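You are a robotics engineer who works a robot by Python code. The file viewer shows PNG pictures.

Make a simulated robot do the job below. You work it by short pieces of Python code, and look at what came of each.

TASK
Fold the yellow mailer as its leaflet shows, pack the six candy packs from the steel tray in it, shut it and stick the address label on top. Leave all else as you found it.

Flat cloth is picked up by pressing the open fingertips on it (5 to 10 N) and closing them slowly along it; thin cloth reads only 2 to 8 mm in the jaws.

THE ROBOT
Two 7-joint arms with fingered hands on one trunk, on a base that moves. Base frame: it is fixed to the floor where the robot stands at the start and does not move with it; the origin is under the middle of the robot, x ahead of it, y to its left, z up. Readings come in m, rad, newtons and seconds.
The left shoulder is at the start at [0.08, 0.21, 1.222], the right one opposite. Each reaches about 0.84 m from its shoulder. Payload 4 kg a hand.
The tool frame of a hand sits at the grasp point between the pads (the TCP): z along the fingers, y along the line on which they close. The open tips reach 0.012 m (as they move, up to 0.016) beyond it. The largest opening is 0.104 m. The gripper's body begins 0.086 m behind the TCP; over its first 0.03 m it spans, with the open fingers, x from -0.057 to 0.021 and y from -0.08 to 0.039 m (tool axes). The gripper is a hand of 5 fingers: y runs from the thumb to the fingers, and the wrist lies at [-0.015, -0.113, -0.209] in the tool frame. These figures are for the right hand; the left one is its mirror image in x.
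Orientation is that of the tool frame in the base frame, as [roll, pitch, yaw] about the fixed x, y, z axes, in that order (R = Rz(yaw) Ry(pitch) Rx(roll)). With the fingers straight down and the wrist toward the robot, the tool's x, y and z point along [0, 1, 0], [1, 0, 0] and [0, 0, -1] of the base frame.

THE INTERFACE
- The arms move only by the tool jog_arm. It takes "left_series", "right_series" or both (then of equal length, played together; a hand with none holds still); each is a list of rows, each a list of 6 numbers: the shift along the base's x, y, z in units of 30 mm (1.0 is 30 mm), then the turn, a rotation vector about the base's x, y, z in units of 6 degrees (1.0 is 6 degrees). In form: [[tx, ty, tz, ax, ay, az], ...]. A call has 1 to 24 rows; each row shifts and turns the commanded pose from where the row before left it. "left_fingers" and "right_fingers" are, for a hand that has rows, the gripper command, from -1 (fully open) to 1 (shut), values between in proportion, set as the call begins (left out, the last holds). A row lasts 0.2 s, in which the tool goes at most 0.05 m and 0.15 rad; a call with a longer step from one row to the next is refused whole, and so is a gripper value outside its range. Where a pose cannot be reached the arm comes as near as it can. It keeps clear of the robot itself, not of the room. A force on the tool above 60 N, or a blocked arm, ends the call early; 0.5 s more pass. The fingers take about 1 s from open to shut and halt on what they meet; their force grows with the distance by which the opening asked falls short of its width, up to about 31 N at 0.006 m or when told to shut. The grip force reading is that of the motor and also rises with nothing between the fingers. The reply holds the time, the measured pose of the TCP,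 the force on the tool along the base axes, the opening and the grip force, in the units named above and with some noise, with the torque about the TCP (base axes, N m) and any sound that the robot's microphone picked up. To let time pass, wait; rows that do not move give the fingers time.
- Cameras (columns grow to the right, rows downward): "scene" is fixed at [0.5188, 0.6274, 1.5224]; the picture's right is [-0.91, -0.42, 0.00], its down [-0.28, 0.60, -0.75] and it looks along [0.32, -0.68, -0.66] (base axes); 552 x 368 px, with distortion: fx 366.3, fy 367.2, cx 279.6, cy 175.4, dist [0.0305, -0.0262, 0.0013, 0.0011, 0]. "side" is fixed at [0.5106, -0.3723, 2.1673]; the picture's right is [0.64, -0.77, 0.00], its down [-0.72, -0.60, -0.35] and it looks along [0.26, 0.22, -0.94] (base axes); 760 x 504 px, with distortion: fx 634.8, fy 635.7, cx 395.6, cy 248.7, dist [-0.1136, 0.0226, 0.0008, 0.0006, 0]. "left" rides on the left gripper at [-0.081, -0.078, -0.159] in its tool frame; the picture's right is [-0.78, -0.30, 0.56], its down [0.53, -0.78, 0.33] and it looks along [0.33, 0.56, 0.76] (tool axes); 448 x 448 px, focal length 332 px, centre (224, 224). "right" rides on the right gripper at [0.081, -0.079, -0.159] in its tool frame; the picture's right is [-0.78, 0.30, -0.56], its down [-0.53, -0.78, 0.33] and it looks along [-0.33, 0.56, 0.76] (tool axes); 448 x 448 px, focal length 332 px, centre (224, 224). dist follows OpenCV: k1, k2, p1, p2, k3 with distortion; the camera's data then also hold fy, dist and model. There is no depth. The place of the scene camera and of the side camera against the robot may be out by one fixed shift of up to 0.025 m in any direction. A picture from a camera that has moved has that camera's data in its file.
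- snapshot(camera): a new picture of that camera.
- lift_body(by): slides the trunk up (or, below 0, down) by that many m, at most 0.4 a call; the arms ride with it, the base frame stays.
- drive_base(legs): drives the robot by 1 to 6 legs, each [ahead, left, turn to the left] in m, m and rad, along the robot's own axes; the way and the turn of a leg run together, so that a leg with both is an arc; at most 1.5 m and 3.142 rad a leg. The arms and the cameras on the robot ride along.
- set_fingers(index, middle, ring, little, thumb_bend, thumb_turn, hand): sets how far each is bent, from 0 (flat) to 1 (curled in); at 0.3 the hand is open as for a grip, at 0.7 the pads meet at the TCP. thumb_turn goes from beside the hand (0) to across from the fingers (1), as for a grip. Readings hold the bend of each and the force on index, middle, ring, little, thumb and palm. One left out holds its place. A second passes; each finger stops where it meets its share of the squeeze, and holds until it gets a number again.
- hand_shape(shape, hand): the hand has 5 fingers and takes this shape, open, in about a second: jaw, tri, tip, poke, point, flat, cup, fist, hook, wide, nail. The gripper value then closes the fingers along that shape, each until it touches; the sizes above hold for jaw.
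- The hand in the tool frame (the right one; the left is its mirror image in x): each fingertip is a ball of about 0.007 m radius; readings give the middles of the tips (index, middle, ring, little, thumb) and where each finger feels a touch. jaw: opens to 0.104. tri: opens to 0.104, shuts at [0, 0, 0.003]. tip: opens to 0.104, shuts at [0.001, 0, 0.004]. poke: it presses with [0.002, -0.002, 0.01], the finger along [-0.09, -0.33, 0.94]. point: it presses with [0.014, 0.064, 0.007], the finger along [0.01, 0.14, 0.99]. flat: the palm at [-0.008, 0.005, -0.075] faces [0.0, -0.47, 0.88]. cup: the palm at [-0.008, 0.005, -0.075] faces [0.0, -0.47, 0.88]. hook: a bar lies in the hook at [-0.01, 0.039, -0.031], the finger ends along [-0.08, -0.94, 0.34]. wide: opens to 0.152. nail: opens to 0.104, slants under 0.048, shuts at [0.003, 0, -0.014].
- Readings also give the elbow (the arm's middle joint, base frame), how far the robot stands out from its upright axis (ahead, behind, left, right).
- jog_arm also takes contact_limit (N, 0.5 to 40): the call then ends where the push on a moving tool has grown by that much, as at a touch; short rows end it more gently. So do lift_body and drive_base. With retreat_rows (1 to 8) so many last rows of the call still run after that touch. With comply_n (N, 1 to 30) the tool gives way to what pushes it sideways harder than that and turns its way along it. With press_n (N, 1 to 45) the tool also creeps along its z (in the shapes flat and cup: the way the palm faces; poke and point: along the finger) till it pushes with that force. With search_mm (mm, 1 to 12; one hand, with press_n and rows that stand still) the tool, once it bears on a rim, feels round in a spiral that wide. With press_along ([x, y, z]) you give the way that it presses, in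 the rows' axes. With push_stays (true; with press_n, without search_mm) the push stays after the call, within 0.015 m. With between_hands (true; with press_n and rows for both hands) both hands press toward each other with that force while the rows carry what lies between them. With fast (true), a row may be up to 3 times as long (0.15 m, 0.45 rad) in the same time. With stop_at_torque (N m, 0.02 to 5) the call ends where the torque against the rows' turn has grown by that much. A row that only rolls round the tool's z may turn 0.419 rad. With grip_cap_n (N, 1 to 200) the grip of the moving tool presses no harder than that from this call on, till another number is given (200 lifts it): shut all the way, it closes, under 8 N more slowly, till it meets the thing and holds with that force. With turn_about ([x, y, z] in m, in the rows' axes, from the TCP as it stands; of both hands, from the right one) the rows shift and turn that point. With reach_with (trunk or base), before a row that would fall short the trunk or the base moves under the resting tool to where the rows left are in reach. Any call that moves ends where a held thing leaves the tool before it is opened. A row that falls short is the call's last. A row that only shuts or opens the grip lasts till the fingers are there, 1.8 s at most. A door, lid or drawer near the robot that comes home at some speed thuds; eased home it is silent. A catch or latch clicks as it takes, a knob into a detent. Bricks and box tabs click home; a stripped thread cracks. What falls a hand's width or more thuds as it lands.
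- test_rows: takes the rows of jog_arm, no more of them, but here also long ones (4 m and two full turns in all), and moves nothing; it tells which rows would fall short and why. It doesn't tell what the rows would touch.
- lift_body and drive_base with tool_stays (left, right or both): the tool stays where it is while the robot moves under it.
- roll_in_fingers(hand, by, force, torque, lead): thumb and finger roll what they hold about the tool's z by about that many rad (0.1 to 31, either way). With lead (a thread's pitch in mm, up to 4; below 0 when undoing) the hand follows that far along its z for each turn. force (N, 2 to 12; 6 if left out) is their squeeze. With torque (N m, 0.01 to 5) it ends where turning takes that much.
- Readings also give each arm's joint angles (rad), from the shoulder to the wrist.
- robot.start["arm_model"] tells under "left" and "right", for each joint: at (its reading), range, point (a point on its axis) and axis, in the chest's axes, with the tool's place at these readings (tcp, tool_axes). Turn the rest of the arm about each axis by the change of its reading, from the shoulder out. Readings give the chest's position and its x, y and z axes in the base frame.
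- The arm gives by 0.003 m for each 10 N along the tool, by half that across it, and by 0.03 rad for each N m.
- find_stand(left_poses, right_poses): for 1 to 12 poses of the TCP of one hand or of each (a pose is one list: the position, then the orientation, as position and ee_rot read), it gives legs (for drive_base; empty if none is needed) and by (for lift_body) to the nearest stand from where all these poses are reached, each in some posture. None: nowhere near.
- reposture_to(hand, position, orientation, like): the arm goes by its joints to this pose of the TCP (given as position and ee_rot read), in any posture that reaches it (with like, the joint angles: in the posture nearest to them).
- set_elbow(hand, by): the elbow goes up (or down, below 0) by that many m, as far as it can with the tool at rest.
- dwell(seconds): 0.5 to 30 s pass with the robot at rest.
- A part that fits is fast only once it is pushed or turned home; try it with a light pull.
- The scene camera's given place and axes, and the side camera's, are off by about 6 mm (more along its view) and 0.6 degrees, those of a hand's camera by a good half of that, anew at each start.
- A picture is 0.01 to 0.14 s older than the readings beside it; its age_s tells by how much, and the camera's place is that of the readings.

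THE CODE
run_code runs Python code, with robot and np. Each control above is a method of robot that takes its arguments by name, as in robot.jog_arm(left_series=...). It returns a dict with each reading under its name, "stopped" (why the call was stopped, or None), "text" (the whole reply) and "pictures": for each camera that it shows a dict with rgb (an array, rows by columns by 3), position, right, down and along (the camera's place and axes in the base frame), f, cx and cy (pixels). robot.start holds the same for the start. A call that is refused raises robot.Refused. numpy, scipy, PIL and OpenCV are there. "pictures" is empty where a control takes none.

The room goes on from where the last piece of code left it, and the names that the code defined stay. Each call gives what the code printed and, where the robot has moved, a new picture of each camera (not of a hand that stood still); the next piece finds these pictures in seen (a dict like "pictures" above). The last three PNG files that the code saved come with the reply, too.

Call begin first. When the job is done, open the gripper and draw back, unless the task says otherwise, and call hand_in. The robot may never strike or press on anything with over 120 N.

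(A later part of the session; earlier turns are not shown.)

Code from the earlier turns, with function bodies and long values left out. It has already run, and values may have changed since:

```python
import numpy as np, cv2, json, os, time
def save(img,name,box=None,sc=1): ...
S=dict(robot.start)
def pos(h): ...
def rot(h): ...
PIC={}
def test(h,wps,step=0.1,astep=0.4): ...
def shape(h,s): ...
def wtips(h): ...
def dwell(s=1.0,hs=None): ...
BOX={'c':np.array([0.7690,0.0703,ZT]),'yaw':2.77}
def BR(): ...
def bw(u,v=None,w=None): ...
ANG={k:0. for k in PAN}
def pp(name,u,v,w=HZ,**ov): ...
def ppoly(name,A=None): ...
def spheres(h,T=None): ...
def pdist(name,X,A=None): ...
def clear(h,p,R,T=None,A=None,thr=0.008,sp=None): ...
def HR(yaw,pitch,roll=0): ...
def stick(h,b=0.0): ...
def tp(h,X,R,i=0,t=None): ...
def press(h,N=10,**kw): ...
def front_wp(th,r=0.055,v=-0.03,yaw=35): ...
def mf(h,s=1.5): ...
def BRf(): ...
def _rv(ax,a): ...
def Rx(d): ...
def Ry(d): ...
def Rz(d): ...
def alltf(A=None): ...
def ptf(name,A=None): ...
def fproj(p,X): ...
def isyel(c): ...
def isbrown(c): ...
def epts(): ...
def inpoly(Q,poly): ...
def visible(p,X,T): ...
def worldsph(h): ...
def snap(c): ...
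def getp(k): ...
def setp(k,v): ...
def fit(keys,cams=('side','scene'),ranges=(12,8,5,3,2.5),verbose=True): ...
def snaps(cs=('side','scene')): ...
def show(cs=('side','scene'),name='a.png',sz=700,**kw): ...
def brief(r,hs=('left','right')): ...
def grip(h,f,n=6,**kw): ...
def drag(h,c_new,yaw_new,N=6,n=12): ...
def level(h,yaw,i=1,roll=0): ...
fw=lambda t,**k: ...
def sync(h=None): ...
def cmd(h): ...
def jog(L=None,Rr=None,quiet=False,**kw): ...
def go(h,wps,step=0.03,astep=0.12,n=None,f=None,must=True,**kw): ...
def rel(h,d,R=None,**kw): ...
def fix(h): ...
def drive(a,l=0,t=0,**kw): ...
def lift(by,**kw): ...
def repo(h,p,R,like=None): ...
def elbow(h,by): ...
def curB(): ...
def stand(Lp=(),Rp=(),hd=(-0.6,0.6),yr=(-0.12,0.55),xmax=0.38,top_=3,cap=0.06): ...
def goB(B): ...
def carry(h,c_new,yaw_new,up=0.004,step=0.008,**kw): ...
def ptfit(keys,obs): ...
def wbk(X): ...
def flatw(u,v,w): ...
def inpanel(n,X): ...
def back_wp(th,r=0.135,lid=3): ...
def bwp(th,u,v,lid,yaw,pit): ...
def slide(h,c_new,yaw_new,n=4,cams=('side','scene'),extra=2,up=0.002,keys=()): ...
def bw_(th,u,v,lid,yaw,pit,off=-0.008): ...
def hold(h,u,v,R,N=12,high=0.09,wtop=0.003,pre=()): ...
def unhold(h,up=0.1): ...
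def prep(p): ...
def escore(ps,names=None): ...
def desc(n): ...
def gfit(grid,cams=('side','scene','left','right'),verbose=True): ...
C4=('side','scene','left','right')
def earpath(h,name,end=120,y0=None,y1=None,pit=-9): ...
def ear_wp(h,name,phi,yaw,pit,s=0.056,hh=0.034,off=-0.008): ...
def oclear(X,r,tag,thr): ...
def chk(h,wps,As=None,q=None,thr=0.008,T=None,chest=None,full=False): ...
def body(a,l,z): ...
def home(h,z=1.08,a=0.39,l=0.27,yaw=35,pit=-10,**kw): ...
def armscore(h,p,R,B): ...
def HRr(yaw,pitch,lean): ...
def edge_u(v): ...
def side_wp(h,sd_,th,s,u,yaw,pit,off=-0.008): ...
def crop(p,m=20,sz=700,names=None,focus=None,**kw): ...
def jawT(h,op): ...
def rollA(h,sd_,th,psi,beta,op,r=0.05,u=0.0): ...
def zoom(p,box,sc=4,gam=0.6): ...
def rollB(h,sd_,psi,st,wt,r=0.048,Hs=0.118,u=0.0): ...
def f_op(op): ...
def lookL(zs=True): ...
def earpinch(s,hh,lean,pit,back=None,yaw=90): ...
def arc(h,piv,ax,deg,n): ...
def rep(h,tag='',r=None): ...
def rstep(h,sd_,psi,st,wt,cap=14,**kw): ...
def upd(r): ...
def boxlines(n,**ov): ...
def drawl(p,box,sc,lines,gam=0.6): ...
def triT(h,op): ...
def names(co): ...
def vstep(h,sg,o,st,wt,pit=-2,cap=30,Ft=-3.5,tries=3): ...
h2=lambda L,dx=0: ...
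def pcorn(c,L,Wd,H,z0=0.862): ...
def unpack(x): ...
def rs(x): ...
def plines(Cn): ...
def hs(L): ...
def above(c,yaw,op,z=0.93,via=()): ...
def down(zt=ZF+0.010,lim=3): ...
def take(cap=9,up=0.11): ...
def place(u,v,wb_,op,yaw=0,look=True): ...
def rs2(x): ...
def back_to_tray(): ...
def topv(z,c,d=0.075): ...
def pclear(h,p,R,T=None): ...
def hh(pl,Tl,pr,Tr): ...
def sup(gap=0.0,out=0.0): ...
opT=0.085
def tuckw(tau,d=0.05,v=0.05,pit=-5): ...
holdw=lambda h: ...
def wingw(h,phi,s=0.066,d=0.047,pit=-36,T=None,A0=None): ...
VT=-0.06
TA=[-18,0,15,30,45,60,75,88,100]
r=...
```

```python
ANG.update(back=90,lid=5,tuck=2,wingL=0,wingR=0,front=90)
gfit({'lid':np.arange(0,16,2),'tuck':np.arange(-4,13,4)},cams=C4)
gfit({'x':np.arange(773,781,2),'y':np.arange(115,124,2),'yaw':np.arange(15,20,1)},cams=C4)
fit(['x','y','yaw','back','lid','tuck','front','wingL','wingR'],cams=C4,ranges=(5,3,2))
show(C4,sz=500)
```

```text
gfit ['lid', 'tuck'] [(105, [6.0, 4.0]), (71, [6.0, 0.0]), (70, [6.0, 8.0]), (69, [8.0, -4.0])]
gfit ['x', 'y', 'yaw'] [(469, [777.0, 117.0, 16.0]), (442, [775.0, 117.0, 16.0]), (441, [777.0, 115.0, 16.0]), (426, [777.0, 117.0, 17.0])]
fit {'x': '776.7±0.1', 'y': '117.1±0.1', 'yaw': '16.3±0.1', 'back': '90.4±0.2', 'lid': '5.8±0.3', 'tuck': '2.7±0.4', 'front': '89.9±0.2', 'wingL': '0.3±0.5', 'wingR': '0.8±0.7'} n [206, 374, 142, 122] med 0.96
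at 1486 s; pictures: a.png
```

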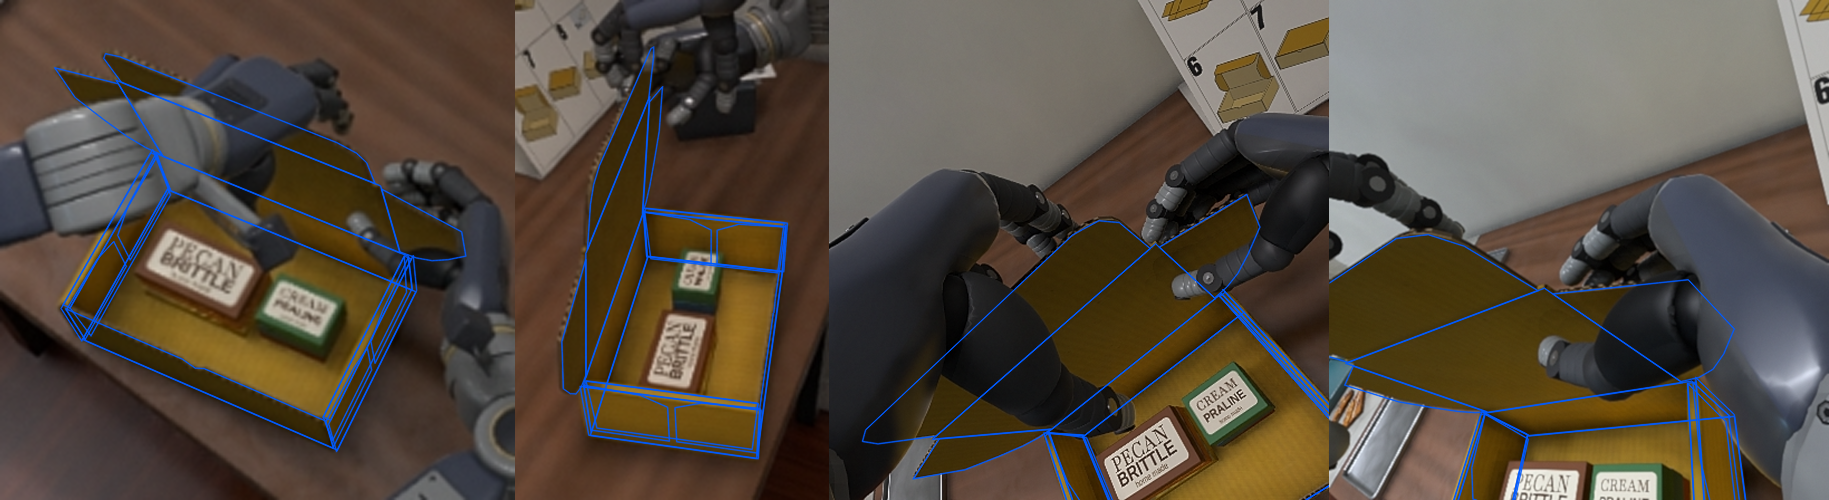

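```python
rel('left',(0,0,0.055),step=0.01,quiet=True)
print(clear('right',*cmd('right'),thr=0.015))
p,R=cmd('right');pr=[(p+BR()@[0.003,-0.04,0.008],R),(p+BR()@[0.003,-0.11,0.025],R)]
chk('right',pr,thr=0.012)
go('right',pr,step=0.01,contact_limit=2,quiet=True)
go('right',[(bw(-0.04,-0.26,0.24),HR(50,-25))],quiet=True)
snaps(C4);fit(['x','y','yaw','back','lid','tuck','front','wingL','wingR'],cams=C4,ranges=(6,4,3,2))
def tpin(tau,lead=0,d=0.047,v=0.0,lid=None):
    A={'tuck':tau};
    if lid is not None: A['lid']=lid
    tot=ANG['back']+A.get('lid',ANG['lid'])+tau-90
    return (pp('tuck',0.3055+d,v,0.0015,**A),HR(0,-(tot+lead)))
TT=[(3,0),(15,8),(30,6),(50,0),(75,-8),(100,-18)]
for h in ('left','right'):
    print(h);chk(h,[tpin(*t_) for t_ in TT],[{'tuck':t_[0]} for t_ in TT],T=triT(h,0.003),thr=0.006,full=True)
B=stand([],[tpin(*t_) for t_ in TT[::2]+TT[-1:]],hd=(-0.3,0.7),xmax=0.30)
B=stand([tpin(*t_) for t_ in TT[::2]+TT[-1:]],[],hd=(-0.3,0.7),xmax=0.30)
```

```text
{'lid': ('middle3', 6), 'wingR': ('little3', 2)}
0 [ 0.878 -0.01   1.075]  q4 0.9 q6 -1.2 {'wingR': 'little3:7'}
1 [ 0.897 -0.078  1.092]  q4 0.7 q6 -1.3 {}
fit {'x': '775.5±0.1', 'y': '117.1±0.1', 'yaw': '16.2±0.1', 'back': '90.5±0.2', 'lid': '5.6±0.3', 'tuck': '2.2±0.4', 'front': '90.8±0.2', 'wingL': '0.6±0.4', 'wingR': '0.7±0.4'} n [282, 389, 166, 187] med 0.75
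left
0 [0.827 0.132 1.134]  [-0.6  0.8 -0.3  1.3 -0.4 -1.5  0.9] {'tuck': 'middle3:0'}
1 [0.818 0.13  1.131]  [-0.6  0.6 -0.5  1.4 -0.8 -1.3  1.1] {'tuck': 'thumb3:0'}
2 [0.808 0.127 1.126]  [-0.6  0.4 -0.6  1.4 -1.1 -1.3  1.3] {'tuck': 'thumb3:0'}
3 [0.797 0.123 1.114]  [-0.6  0.4 -0.7  1.2 -1.4 -1.3  1.6] {'tuck': 'thumb3:0'}
4 [0.79  0.121 1.095]  [-0.6  0.4 -0.7  0.9 -1.7 -1.4  2. ] {'tuck': 'middle3:0'}
5 [0.791 0.122 1.075]  [-0.8  0.6 -0.7  0.3 -1.7 -1.7  2.4] {'tuck': 'middle3:-2'}
right
0 [0.827 0.132 1.134]  [ 0.5  0.6 -0.9  1.8  0.1 -1.4  0.5] {'tuck': 'middle3:0'}
1 [0.818 0.13  1.131]  [ 0.7  0.2 -1.1  1.9 -0.2 -0.9  0.4] {'tuck': 'thumb3:0'}
2 [0.808 0.127 1.126]  [ 0.9 -0.2 -1.   1.9 -0.2 -0.4  0. ] {'tuck': 'thumb3:0'}
3 [0.797 0.123 1.114]  [ 0.5 -0.3 -0.6  1.8 -0.   0.1 -0.1] {'tuck': 'thumb3:0'}
4 [0.79  0.121 1.095]  [ 0.4 -0.3 -0.5  1.5 -0.   0.7 -0.1] {'tuck': 'middle3:0'}
5 [0.791 0.122 1.075]  [ 0.4 -0.1 -0.6  1.   0.1  1.2 -0.2] {'tuck': 'middle3:-2'}
[0.27 0.13 0.2  1.41] m=0.067 ['0.07/0', '0.07/15', '0.07/15', '0.07/15']
[0.27 0.12 0.15 1.41] m=0.067 ['0.07/0', '0.07/15', '0.07/15', '0.07/15']
[0.3  0.12 0.15 1.41] m=0.066 ['0.07/15', '0.07/15', '0.07/30', '0.07/30']
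[0.27 0.13 0.2  1.41] m=0.067 ['0.07/0', '0.07/15', '0.07/15', '0.07/15']
[0.24 0.04 0.15 1.36] m=0.065 ['0.06/0', '0.07/15', '0.07/30', '0.07/30']
[0.27 0.04 0.   1.41] m=0.064 ['0.06/0', '0.07/15', '0.07/30', '0.06/15']
[0.21 0.08 0.   1.36] m=0.062 ['0.06/0', '0.07/15', '0.07/15', '0.06/15']
[0.27 0.13 0.2  1.41] m=0.008 ['0.06/15', '0.07/30', '0.05/45', '0.01/15']
at 1496 s; pictures: scene, right, left, side
```

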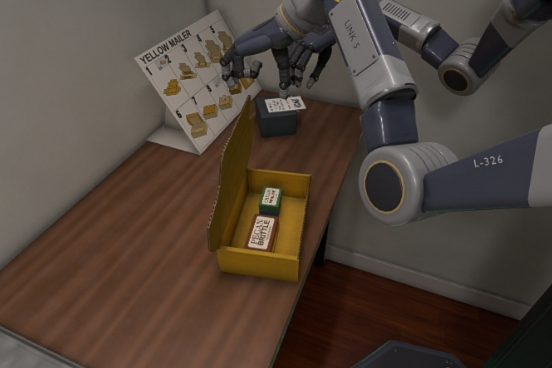

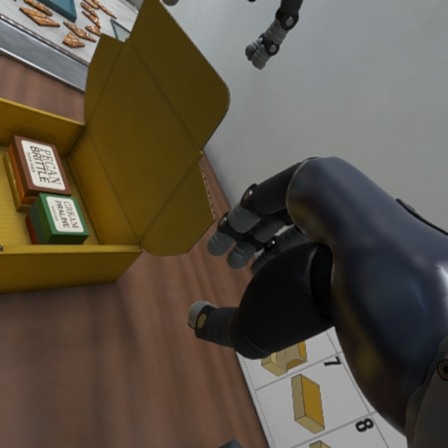

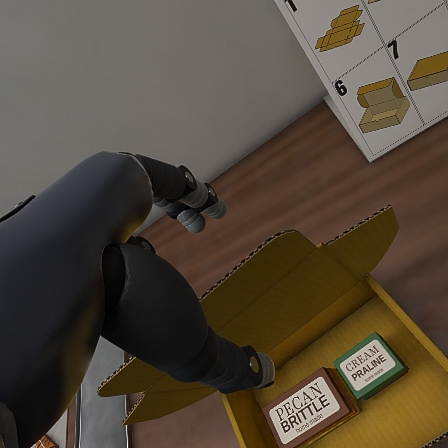

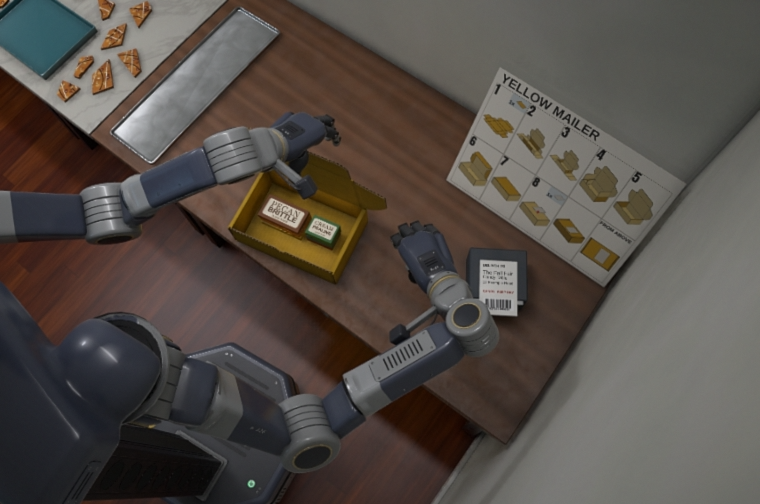

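```python
def wallhold(h,u=-0.05,N=16,via=()):
    sg=1 if h=='left' else -1;R=HR(-90*sg,0)
    go(h,list(via)+[(bw(u,sg*0.1195,0.115),R)],f=f_op(0.03),grip_cap_n=30,quiet=True);dwell(0.7);fix(h)
    r=go(h,(bw(u,sg*0.1195,0.052),R),step=0.006,contact_limit=3,quiet=True)
    if r['bad']: raise Exception('met something on the way down')
    grip(h,1,n=7,grip_cap_n=30,quiet=True);rep(h,'pinch')
    if N: press(h,N,press_along=[0,0,-1],quiet=True);rep(h,'press')
def wallfree(h):
    sync(h);F=mf(h,0.6)
    if F[2]>1.5: rel(h,(0,0,float(F[2]*0.00042)),step=0.001,quiet=True)
    grip(h,f_op(0.032),n=5,quiet=True);rel(h,(0,0,0.07),step=0.01,quiet=True)
via=[(bw(-0.06,0.12,0.33),HR(-30,0)),(bw(-0.07,0.14,0.2),HR(-75,0))]
chk('left',via+[(bw(-0.05,0.1195,0.052),HR(-90,0))],thr=0.012,T=triT('left',0.03),full=True)
wallhold('left',via=via)
snaps(C4);fit(['x','y','yaw','back','lid','tuck','front'],cams=C4,ranges=(6,4,3,2))
shape('right','tri')
w=tpin(ANG['tuck'],v=-0.02)
pr=[(bw(-0.03,-0.16,0.34),HR(25,-15)),(w[0]-w[1][:,2]*0.06,w[1])]
chk('right',pr+[w],T=triT('right',0.03),thr=0.012,full=True)
print([hh(cmd('left') if False else (pos('left'),rot('left')),None,tpin(*t_,v=-0.02),triT('right',0.003)) for t_ in TT])
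test('right',pr+[tpin(*t_,v=-0.02) for t_ in TT])
```

```text
0 [0.684 0.216 1.19 ]  [-0.3  0.5 -0.2  2.   0.  -1.9  0.1] {}
1 [0.669 0.232 1.06 ]  [-0.1  0.3 -0.2  1.8  0.6 -1.6 -0.8] {}
2 [0.694 0.218 0.912]  [-0.1  0.3 -0.2  1.2  0.7 -1.3 -1.3] {'front': 'index2:8', 'sideL': 'thumb3:11', 'spL': 'ring2:10', 'inL': 'ring2:10'}
pinch op 0.000 F [-0.6 -0.1 -0. ] Fo [0.4 0.1 0.1] [19.4, 10.3, 0.0, 0.0, 29.5, 0.1] mid [0.1131 0.0516] th [0.132  0.0519]
press op 0.000 F [-3.5  2.  16.9] Fo [-0.4  0.3  0.3] [21.0, 10.9, 0.0, 0.0, 33.4, 0.1] mid [0.1126 0.0508] th [0.1314 0.0508]
fit {'x': '775.1±0.1', 'y': '117.4±0.1', 'yaw': '16.0±0.0', 'back': '90.2±0.2', 'lid': '5.9±0.3', 'tuck': '3.0±0.4', 'front': '90.5±0.2'} n [365, 261, 161, 184] med 0.76
0 [ 0.79  -0.045  1.2  ]  [ 1.2  0.6 -0.8  1.9  1.  -1.5 -0.4] {}
1 [0.824 0.111 1.193]  [ 0.5  0.8 -1.   1.9  0.3 -1.5  0.6] {}
2 [0.833 0.113 1.134]  [ 0.6  0.7 -1.1  1.8  0.2 -1.4  0.5] {}
[0.161, 0.142, 0.124, 0.099, 0.094, 0.063]
every row is in reach
right fingertips at the last pose, as now bent (base frame): [[0.8, 0.113, 1.131], [0.806, 0.096, 1.133], [0.755, 0.065, 1.068], [0.752, 0.052, 1.067], [0.798, 0.103, 1.015]]
at 1509 s; pictures: scene, right, left, side
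```

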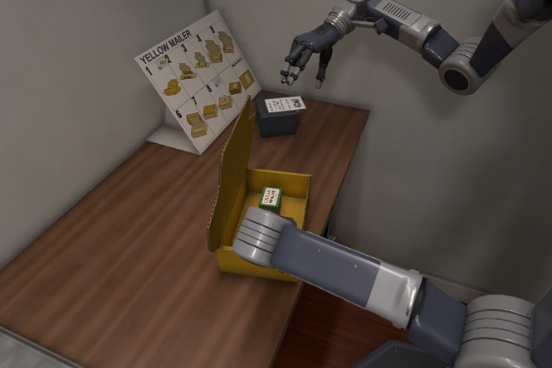

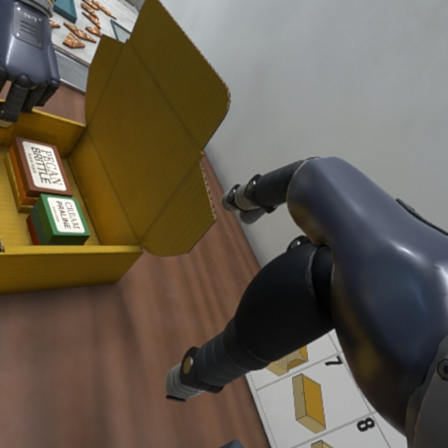

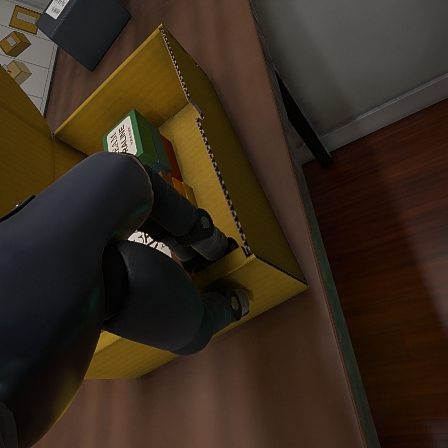

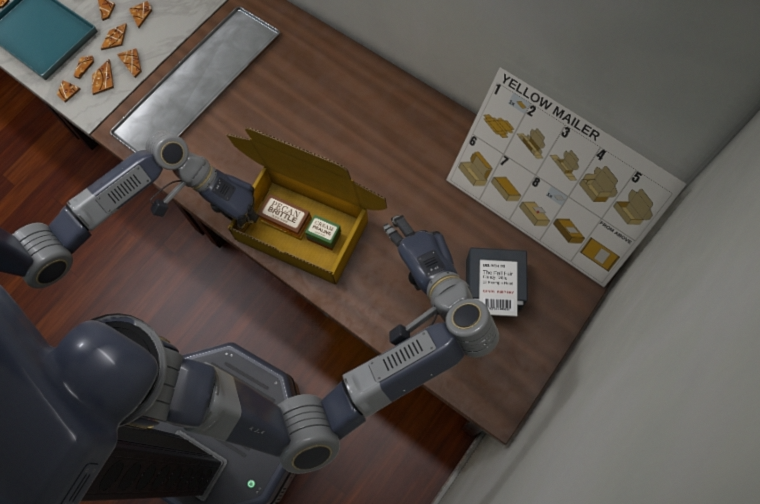

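```python
go('right',pr,f=f_op(0.03),grip_cap_n=30,quiet=True);dwell(0.7);fix('right')
r=go('right',w,step=0.006,contact_limit=2,quiet=True)
assert not r['bad']
grip('right',1,n=7,grip_cap_n=30,quiet=True);rep('right','pinch')
print(np.round([inpanel('tuck',x) for x in wtips('right')[[0,1,4]]],4))
REF=dict(ANG)
def tstep(tau,lead):
    global ANG
    keep=dict(ANG);ANG.update(REF);w=tpin(tau,lead,v=-0.02);ANG.update(keep)
    r=go('right',w,step=0.002,astep=0.04,quiet=True);F=rep('right',(tau,lead),r);print('     M',np.round(BR().T@S['right_moment'],2));return F
for t_ in [(4,8),(10,12),(17,12),(24,10),(32,8)]:
    if tstep(*t_)>28: break
snaps(C4);gfit({'lid':np.arange(0,25,3),'tuck':np.arange(0,40,5)},cams=C4);fit(['back','lid','tuck'],cams=C4,ranges=(5,3,2))
print(np.round([inpanel('tuck',x) for x in wtips('right')[[0,1,4]]],4))
show(C4,sz=500)
```

```text
pinch op 0.000 F [ 0.7  0.9 -0.1] Fo [-3.5 -0.1 15.6] [13.3, 14.6, 0.0, 0.0, 27.5, 0.0] mid [-0.0267  0.2691] th [-0.0181  0.2685]
[[ 0.3459 -0.009  -0.0049]
 [ 0.3465 -0.0267 -0.0044]
 [ 0.3476 -0.0181  0.0063]]
(4, 8) op 0.000 F [ 0.3 -0.   0. ] Fo [-3.9  1.  15.7] [14.0, 13.9, 0.0, 0.1, 27.9, 0.0] mid [-0.0277  0.2712] th [-0.0192  0.269 ]
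     M [-0.02  0.08 -0.01]
(10, 12) op 0.000 F [ 0.3 -0.7 -0.4] Fo [-3.9  0.4 15.7] [14.7, 14.8, 0.0, 0.0, 29.9, 0.0] mid [-0.0281  0.2725] th [-0.0189  0.2679]
     M [ 0.01  0.1  -0.03]
(17, 12) op 0.000 F [ 0.3 -0.6  0. ] Fo [-2.9 -0.4 15.2] [15.9, 15.5, 0.1, 0.0, 31.9, 0.1] mid [-0.0281  0.2707] th [-0.0191  0.2647]
     M [-0.01  0.15 -0.06]
(24, 10) op 0.000 F [-0.6 -2.2  2. ] Fo [-2.6  0.5 16.2] [16.6, 15.9, 0.0, 0.0, 32.9, 0.0] mid [-0.0288  0.2697] th [-0.0197  0.2629]
     M [-0.    0.17 -0.03]
(32, 8) op 0.000 F [-1.6 -1.7  3.8] Fo [-2.4 -0.8 15.5] [16.5, 17.1, 0.1, 0.0, 33.2, 0.0] mid [-0.0291  0.2679] th [-0.02  0.26]
     M [-0.02  0.17 -0.02]
gfit ['lid', 'tuck'] [(95, [12.0, 5.0]), (82, [9.0, 15.0]), (78, [12.0, 10.0]), (63, [9.0, 20.0])]
fit {'back': '92.4±0.2', 'lid': '7.3±0.4', 'tuck': '12.7±0.4'} n [262, 240, 160, 21] med 1.14
[[ 0.3474 -0.0121 -0.0055]
 [ 0.3482 -0.0291 -0.0043]
 [ 0.3444 -0.02    0.0074]]
at 1530 s; pictures: scene, right, side, a.png
```

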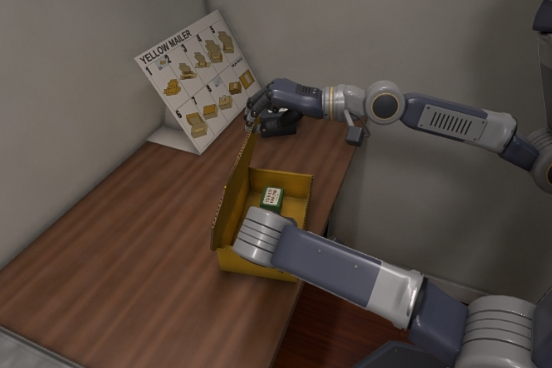

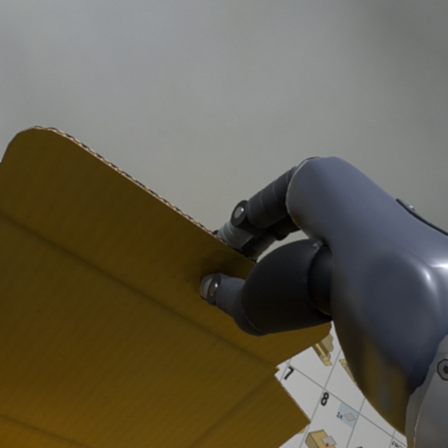

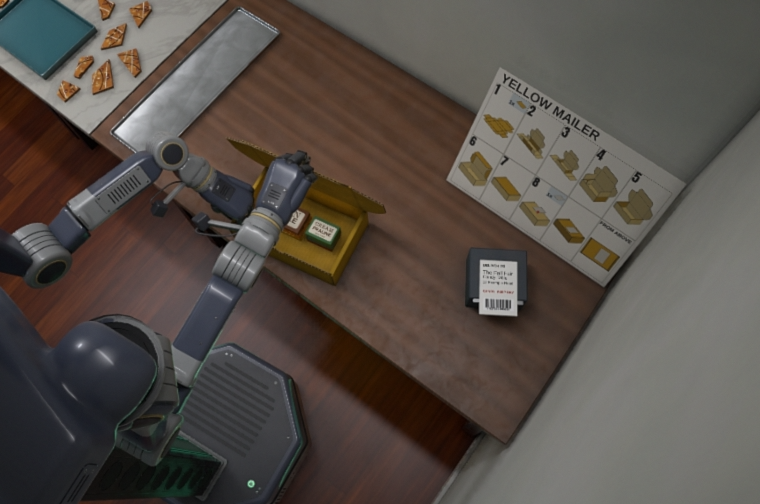

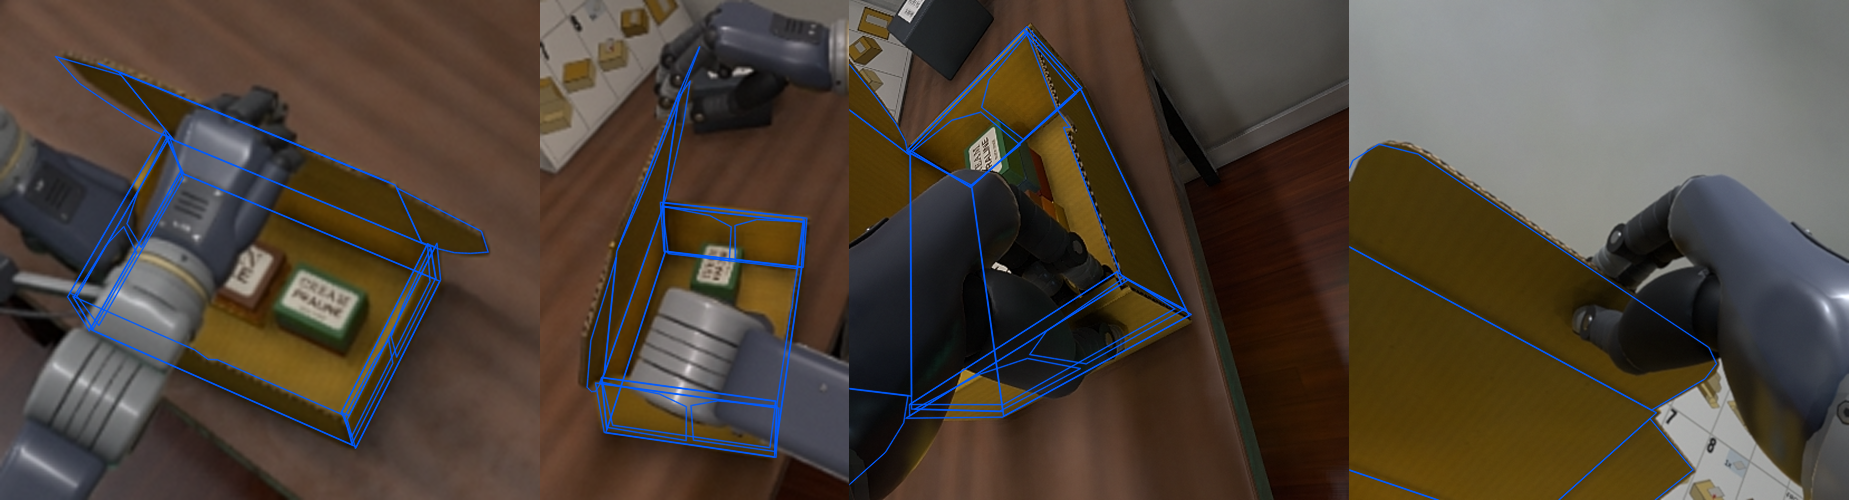

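```python
for t_ in [(38,2),(44,-3),(51,-6),(58,-7)]:
    if tstep(*t_)>28: break
snaps(C4);gfit({'lid':np.arange(0,25,3),'tuck':np.arange(10,70,5)},cams=C4);fit(['back','lid','tuck'],cams=C4,ranges=(5,3,2))
print(np.round([inpanel('tuck',x) for x in wtips('right')[[0,1,4]]],4))
show(C4,sz=500)
```

```text
(38, 2) op 0.000 F [-1.6 -1.4  6.1] Fo [-0.4 -0.8 15.1] [16.3, 17.5, 0.0, 0.0, 32.6, 0.0] mid [-0.0293  0.2659] th [-0.0203  0.2579]
     M [-0.03  0.09 -0.03]
(44, -3) op 0.000 F [-2.2 -1.8  8.4] Fo [ 0.2 -0.7 16.1] [16.1, 17.9, 0.0, 0.1, 32.4, 0.0] mid [-0.0277  0.266 ] th [-0.0186  0.2579]
     M [-0.04  0.08  0.04]
(51, -6) op 0.000 F [-3.3  0.5 12. ] Fo [-0.  -1.9 15.6] [16.4, 18.7, 0.1, 0.1, 31.9, 0.0] mid [-0.0273  0.2638] th [-0.0183  0.255 ]
     M [-0.02  0.06  0.03]
(58, -7) op 0.000 F [-3.4 -0.3 12.6] Fo [ 0.5 -1.3 15.7] [18.3, 19.3, 0.0, 0.0, 32.8, 0.0] mid [-0.0292  0.2601] th [-0.02    0.2505]
     M [ 0.02  0.05 -0.04]
gfit ['lid', 'tuck'] [(101, [9.0, 25.0]), (91, [9.0, 10.0]), (87, [9.0, 20.0]), (80, [9.0, 15.0])]
fit {'back': '87.9±0.2', 'lid': '14.9±0.3', 'tuck': '24.5±0.4'} n [305, 229, 156, 30] med 1.14
[[ 0.3476 -0.0104 -0.0005]
 [ 0.3483 -0.0292 -0.0009]
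 [ 0.3452 -0.02    0.0109]]
at 1536 s; pictures: scene, right, side, a.png
```

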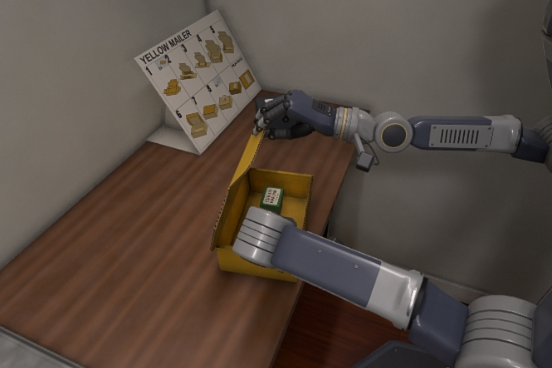

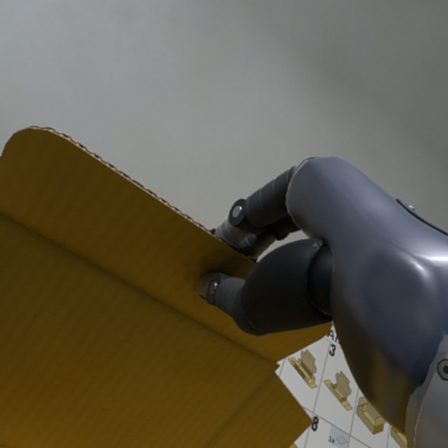

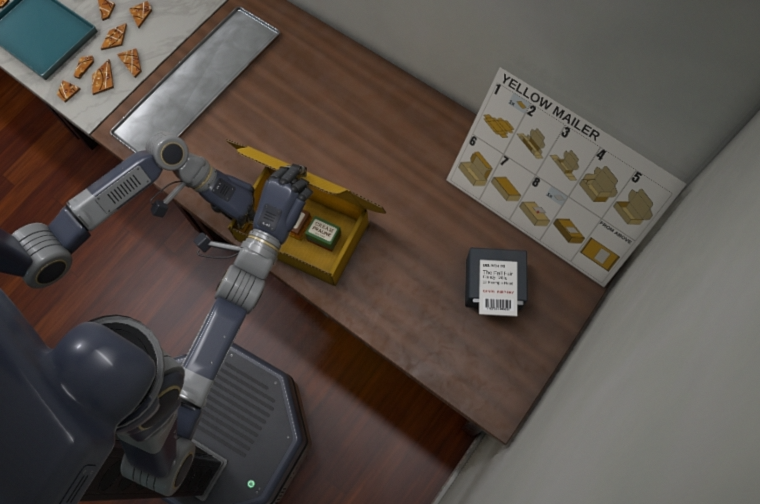

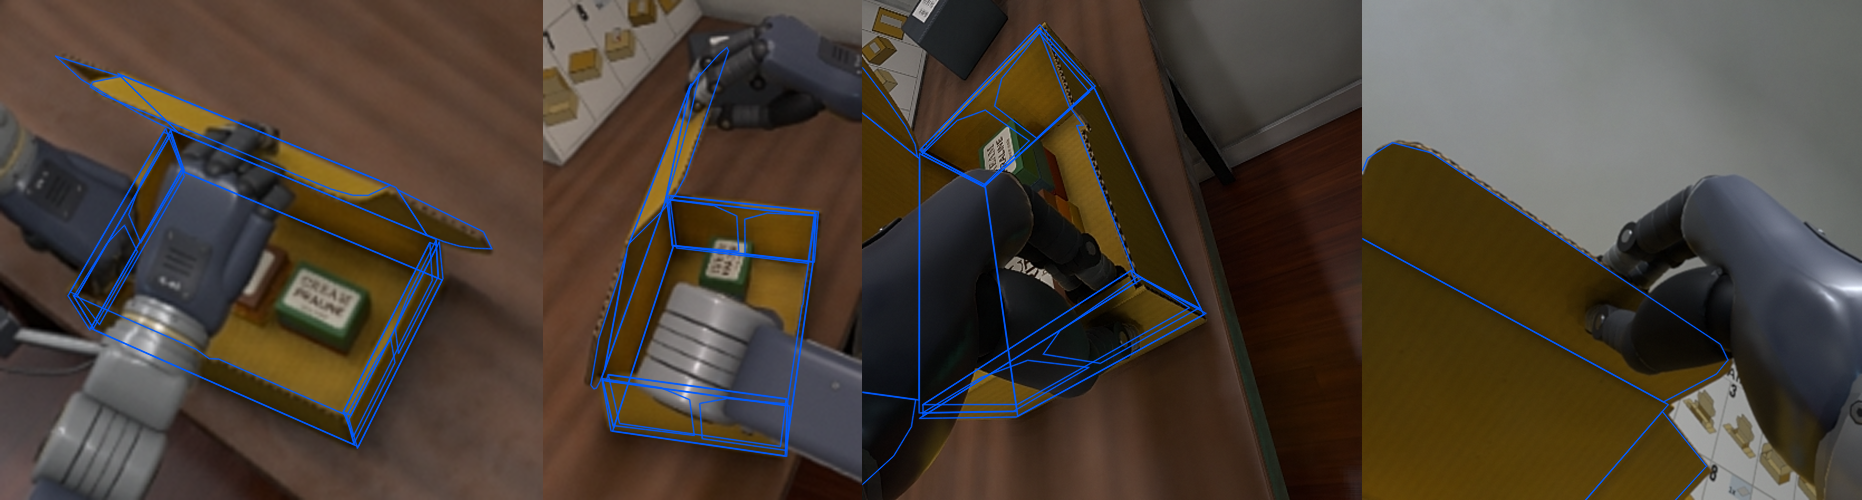

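```python
for t_ in [(66,-9),(74,-11),(82,-13),(90,-15),(98,-17)]:
    if tstep(*t_)>28: break
snaps(C4);gfit({'back':[86,89],'lid':np.arange(3,22,3),'tuck':np.arange(60,106,5)},cams=C4);fit(['back','lid','tuck'],cams=C4,ranges=(5,3,2))
print(np.round([inpanel('tuck',x) for x in wtips('right')[[0,1,4]]],4))
show(C4,sz=500)
```

```text
(66, -9) op 0.000 F [-4.3 -2.5 12.9] Fo [ 0.5 -0.2 15.2] [17.3, 19.3, 0.0, 0.0, 29.8, 0.1] mid [-0.0299  0.2563] th [-0.0208  0.2459]
     M [-0.03 -0.   -0.03]
(74, -11) op 0.000 F [-2.3 -1.1  8. ] Fo [-0.4 -0.3 15.8] [15.2, 18.1, 0.1, 0.0, 26.4, 0.1] mid [-0.0282  0.2442] th [-0.0195  0.233 ]
     M [-0.   -0.04  0.01]
(82, -13) op 0.000 F [-2.6 -0.6  7.5] Fo [-0.6 -0.5 16.2] [15.5, 17.6, 0.1, 0.0, 26.0, 0.0] mid [-0.0288  0.2383] th [-0.0201  0.2267]
     M [-0.03 -0.08  0.02]
(90, -15) op 0.000 F [-2.4 -1.   7.3] Fo [-0.8 -0.4 16.3] [15.8, 17.8, 0.1, 0.0, 26.5, 0.0] mid [-0.0279  0.2329] th [-0.0192  0.2209]
     M [-0.01 -0.1   0.02]
(98, -17) op 0.000 F [-1.8 -0.8  9. ] Fo [-0.5 -0.3 16.2] [17.5, 18.6, 0.1, 0.1, 27.5, 0.0] mid [-0.0275  0.2276] th [-0.0188  0.2154]
     M [-0.01 -0.17 -0.01]
gfit ['back', 'lid', 'tuck'] [(146, [89.0, 9.0, 90.0]), (139, [86.0, 12.0, 90.0]), (133, [89.0, 9.0, 85.0]), (132, [89.0, 9.0, 80.0])]
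fit {'back': '87.3±0.3', 'lid': '10.6±0.5', 'tuck': '90.7±0.4'} n [288, 211, 152, 34] med 1.07
[[ 0.3453 -0.0093 -0.0055]
 [ 0.3448 -0.0275 -0.0051]
 [ 0.3481 -0.0188  0.0068]]
at 1545 s; pictures: scene, right, side, a.png
```

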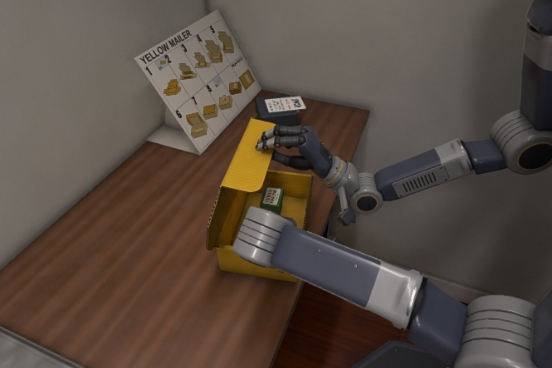

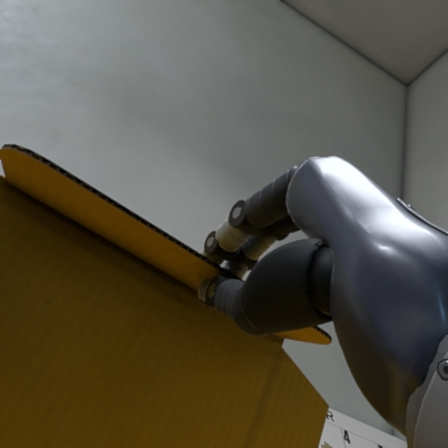

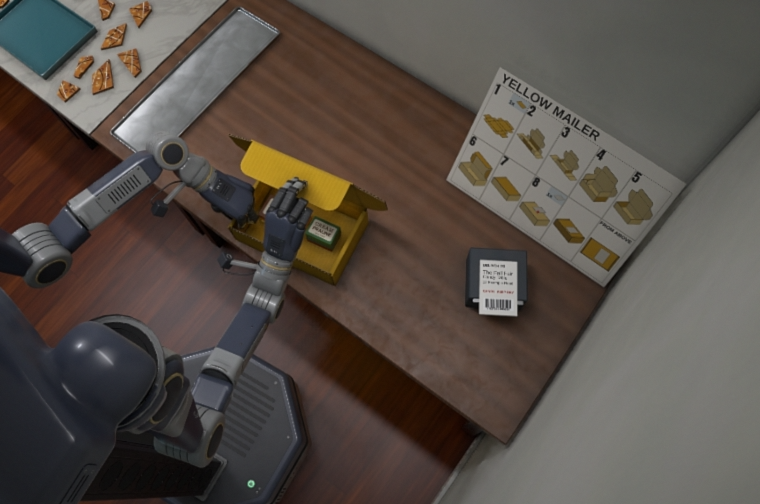

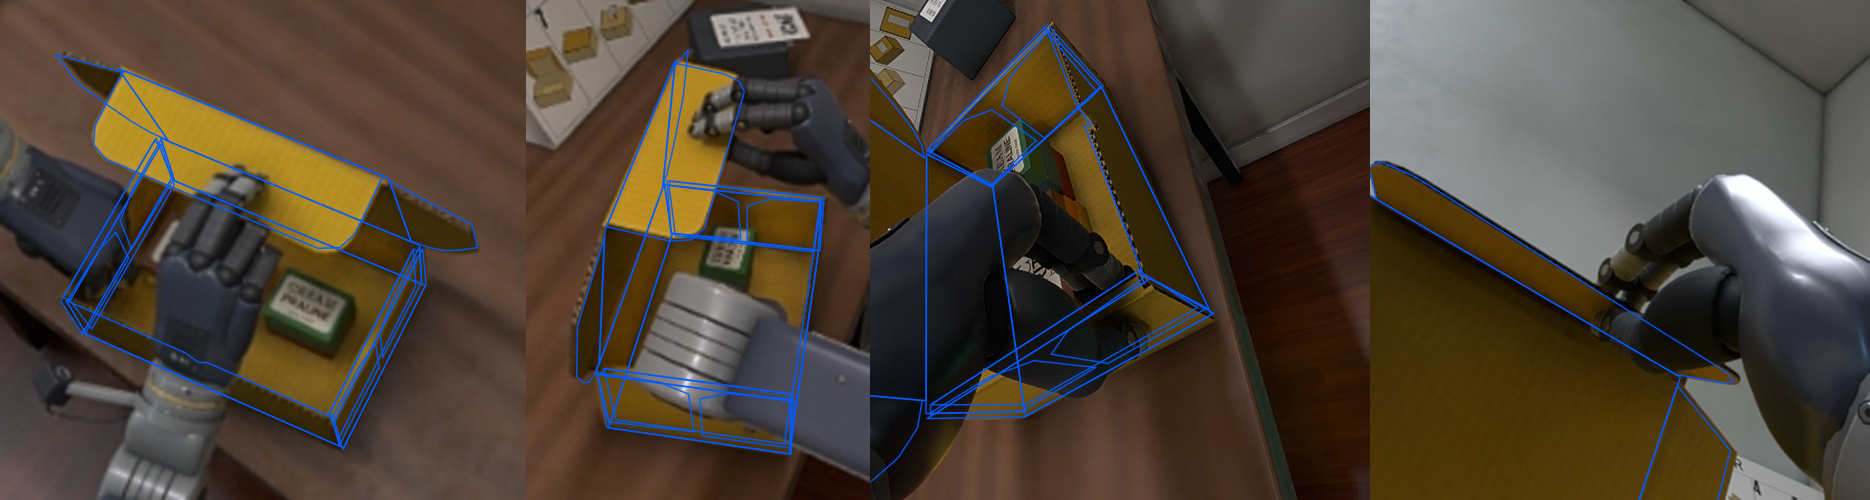

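```python
tstep(106,-17)
for t_ in [(95,-10),(84,-4),(74,0),(66,0)]:
    tstep(*t_)
    if abs(S['right_mean force'][2])<1.0 and t_[0]<80: break
grip('right',f_op(0.035),n=6,quiet=True);rep('right')
p,R=cmd('right');go('right',(p-R[:,2]*0.06,R),step=0.008,quiet=True)
go('right',[(bw(-0.1,-0.16,0.26),HR(35,-25))],quiet=True)
snaps(C4);gfit({'back':[86,89],'lid':np.arange(0,16,3),'tuck':np.arange(50,91,5)},cams=C4);fit(['x','y','yaw','back','lid','tuck'],cams=C4,ranges=(5,3,2))
show(C4,sz=500)
```

```text
(106, -17) op 0.000 F [-2.4 -0.7  8.7] Fo [-1.1 -0.4 16.4] [17.7, 18.4, 0.0, 0.1, 27.2, 0.1] mid [-0.0294  0.2201] th [-0.0207  0.2077]
     M [-0.03 -0.25  0.02]
(95, -10) op 0.000 F [-0.6 -0.9  3.4] Fo [-1.6 -0.1 16.6] [16.6, 14.7, 0.0, 0.1, 27.3, 0.0] mid [-0.0283  0.2269] th [-0.0196  0.2146]
     M [ 0.05 -0.04 -0.01]
(84, -4) op 0.000 F [-0.  -1.8  1.9] Fo [-1.8  0.3 17.3] [15.8, 13.5, 0.0, 0.0, 27.3, 0.0] mid [-0.0289  0.2331] th [-0.0197  0.2209]
     M [0.02 0.02 0.01]
(74, 0) op 0.000 F [ 0.  -2.1  1. ] Fo [-2.   0.1 16.8] [14.8, 14.3, 0.0, 0.1, 28.3, 0.0] mid [-0.0294  0.2381] th [-0.0203  0.2277]
     M [ 0.01 -0.01 -0.05]
(66, 0) op 0.000 F [ 0.7 -1.5 -0.2] Fo [-3.1  0.3 16.8] [14.0, 14.0, 0.0, 0.0, 28.8, 0.0] mid [-0.028   0.2436] th [-0.0189  0.2338]
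     M [-0.03  0.01 -0.02]
 op 0.035 F [-0.2  0.   0.3] Fo [-2.9 -0.2 16.5] [0.0, 0.0, 0.1, 0.0, 0.1, 0.0] mid [-0.028   0.2646] th [-0.0195  0.2179]
gfit ['back', 'lid', 'tuck'] [(242, [86.0, 6.0, 65.0]), (225, [89.0, 3.0, 65.0]), (210, [89.0, 3.0, 60.0]), (208, [86.0, 6.0, 70.0])]
fit {'x': '774.1±0.1', 'y': '116.9±0.1', 'yaw': '15.0±0.0', 'back': '85.7±0.2', 'lid': '6.8±0.2', 'tuck': '64.8±0.3'} n [315, 270, 181, 258] med 0.69
at 1563 s; pictures: scene, right, side, a.png
```

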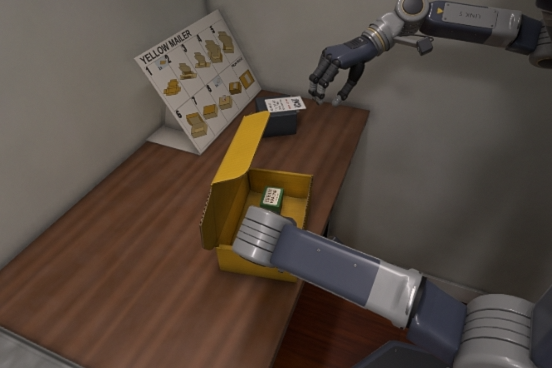

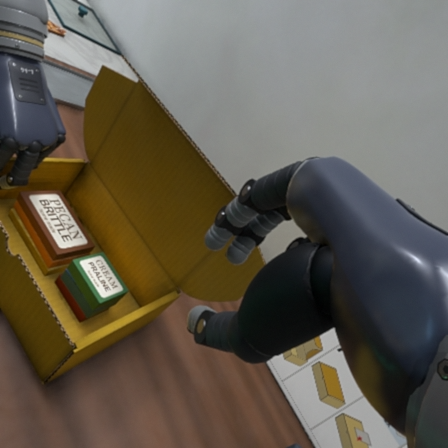

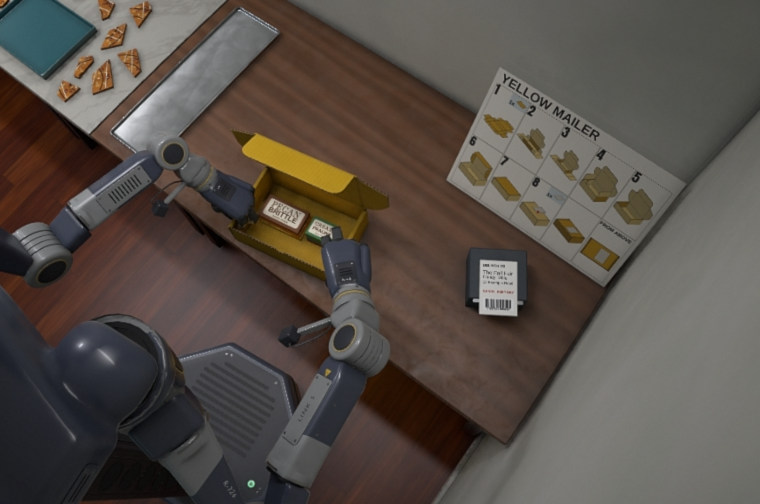

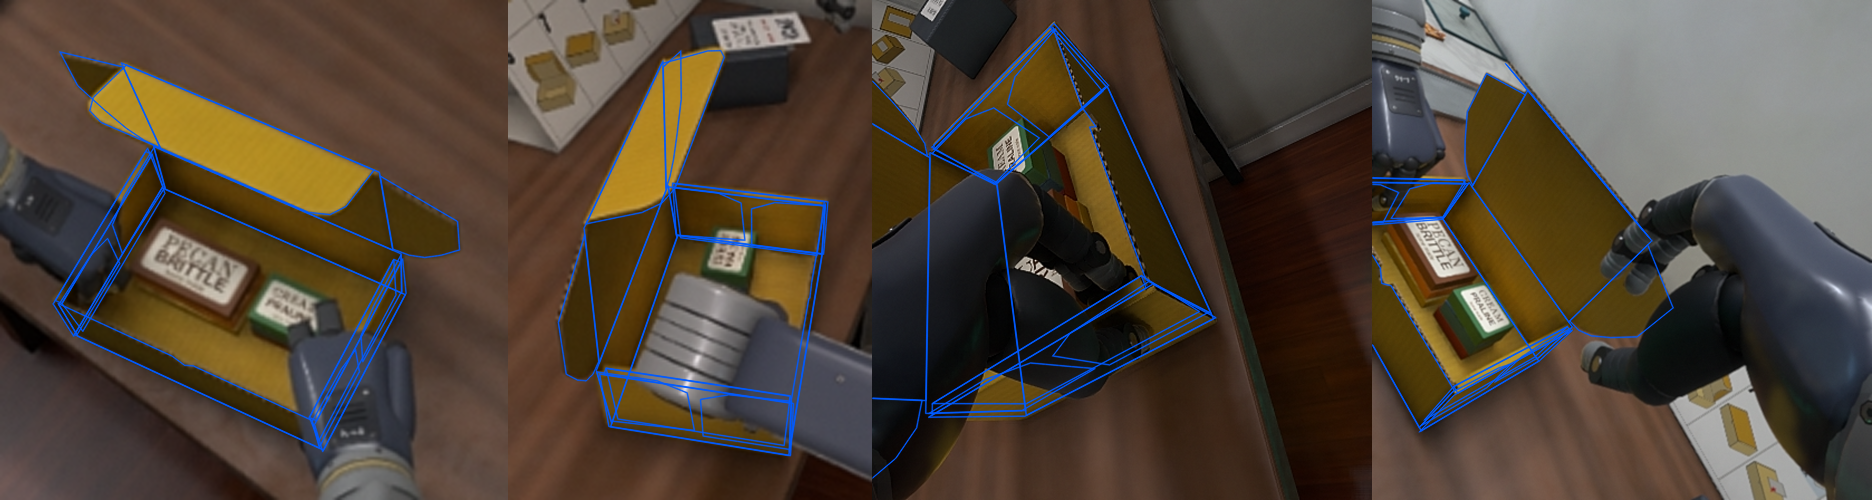

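```python
WS=[wingw('right',ph)[0] for ph in (-12,30,90,128)]
B=stand([(pos('left'),rot('left'))],WS,hd=(-0.3,0.9),xmax=0.31)
keep=(BOX['c'].copy(),BOX['yaw'])
BOX['c']=np.array([0.762,0.12,0.86]);BOX['yaw']=2.0
WS=[wingw('right',ph)[0] for ph in (-12,30,90,128)]
B=stand([holdw('left')],WS,hd=(-0.3,0.9),xmax=0.31)
BOX['c'],BOX['yaw']=keep
```

```text
[ 0.3  -0.08  0.9   1.31] m=0.015 ['0.02/60', '0.01/135', '0.03/135', '0.04/120', '0.05/75']
[ 0.3  -0.12  0.75  1.26] m=0.014 ['0.03/135', '0.01/135', '0.03/135', '0.04/60', '0.05/45']
[ 0.3  -0.12  0.75  1.31] m=0.013 ['0.03/90', '0.01/105', '0.03/135', '0.04/135', '0.05/45']
[0.27 0.13 0.2  1.41] m=-0.124 ['0.06/60', '-0.12/-45', '-0.09/-45', '-0.02/-45', '0.02/60']
[ 0.3  -0.08  0.45  1.36] m=0.034 ['0.03/120', '0.03/120', '0.04/135', '0.05/45', '0.06/30']
[ 0.3  -0.08  0.45  1.31] m=0.034 ['0.03/135', '0.03/120', '0.04/135', '0.05/45', '0.06/30']
[ 0.3  -0.12  0.3   1.31] m=0.033 ['0.03/135', '0.03/120', '0.03/45', '0.05/30', '0.06/15']
[0.27 0.13 0.2  1.41] m=-0.057 ['0.05/90', '-0.06/-45', '-0.02/-45', '0.03/105', '0.05/90']
at 1563 s; pictures: none, as the robot has not moved
```

```python
sync('left');F=mf('left',0.6);rel('left',(0,0,float(F[2]*0.00040)),step=0.001,quiet=True);rep('left')
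sync('left')
slide('left',np.array([0.762,0.122]),2.5,n=4,cams=('side','scene','right'),extra=2,up=0.0005)
snaps(C4);fit(['x','y','yaw','back','lid','tuck'],cams=C4,ranges=(8,5,3,2));rep('left')
show(C4,sz=500)
```

```text
op 0.000 F [ 0.7 -1.8  4. ] Fo [-0.2 -0.1 -0.3] [20.5, 10.1, 0.0, 0.1, 29.3, 0.0] mid [0.1134 0.051 ] th [0.1313 0.0508]
0 [0.7741 0.1168] 14.9
1 [0.7747 0.1211] 12.5
2 [0.7753 0.1249] 9.6
3 [0.7759 0.1269] 7.9
4 [0.7711 0.127 ] 5.8
5 [0.7705 0.1267] 5.6
fit {'x': '758.4±0.1', 'y': '121.1±0.1', 'yaw': '2.7±0.0', 'back': '85.5±0.2', 'lid': '4.8±0.3', 'tuck': '64.9±0.3'} n [307, 215, 163, 234] med 0.73
 op 0.000 F [3.1 1.6 5.8] Fo [-0.1 -0.2  0.4] [24.9, 5.7, 0.1, 0.0, 32.1, 0.1] mid [0.1129 0.0507] th [0.1317 0.0499]
at 1575 s; pictures: scene, left, side, a.png
```

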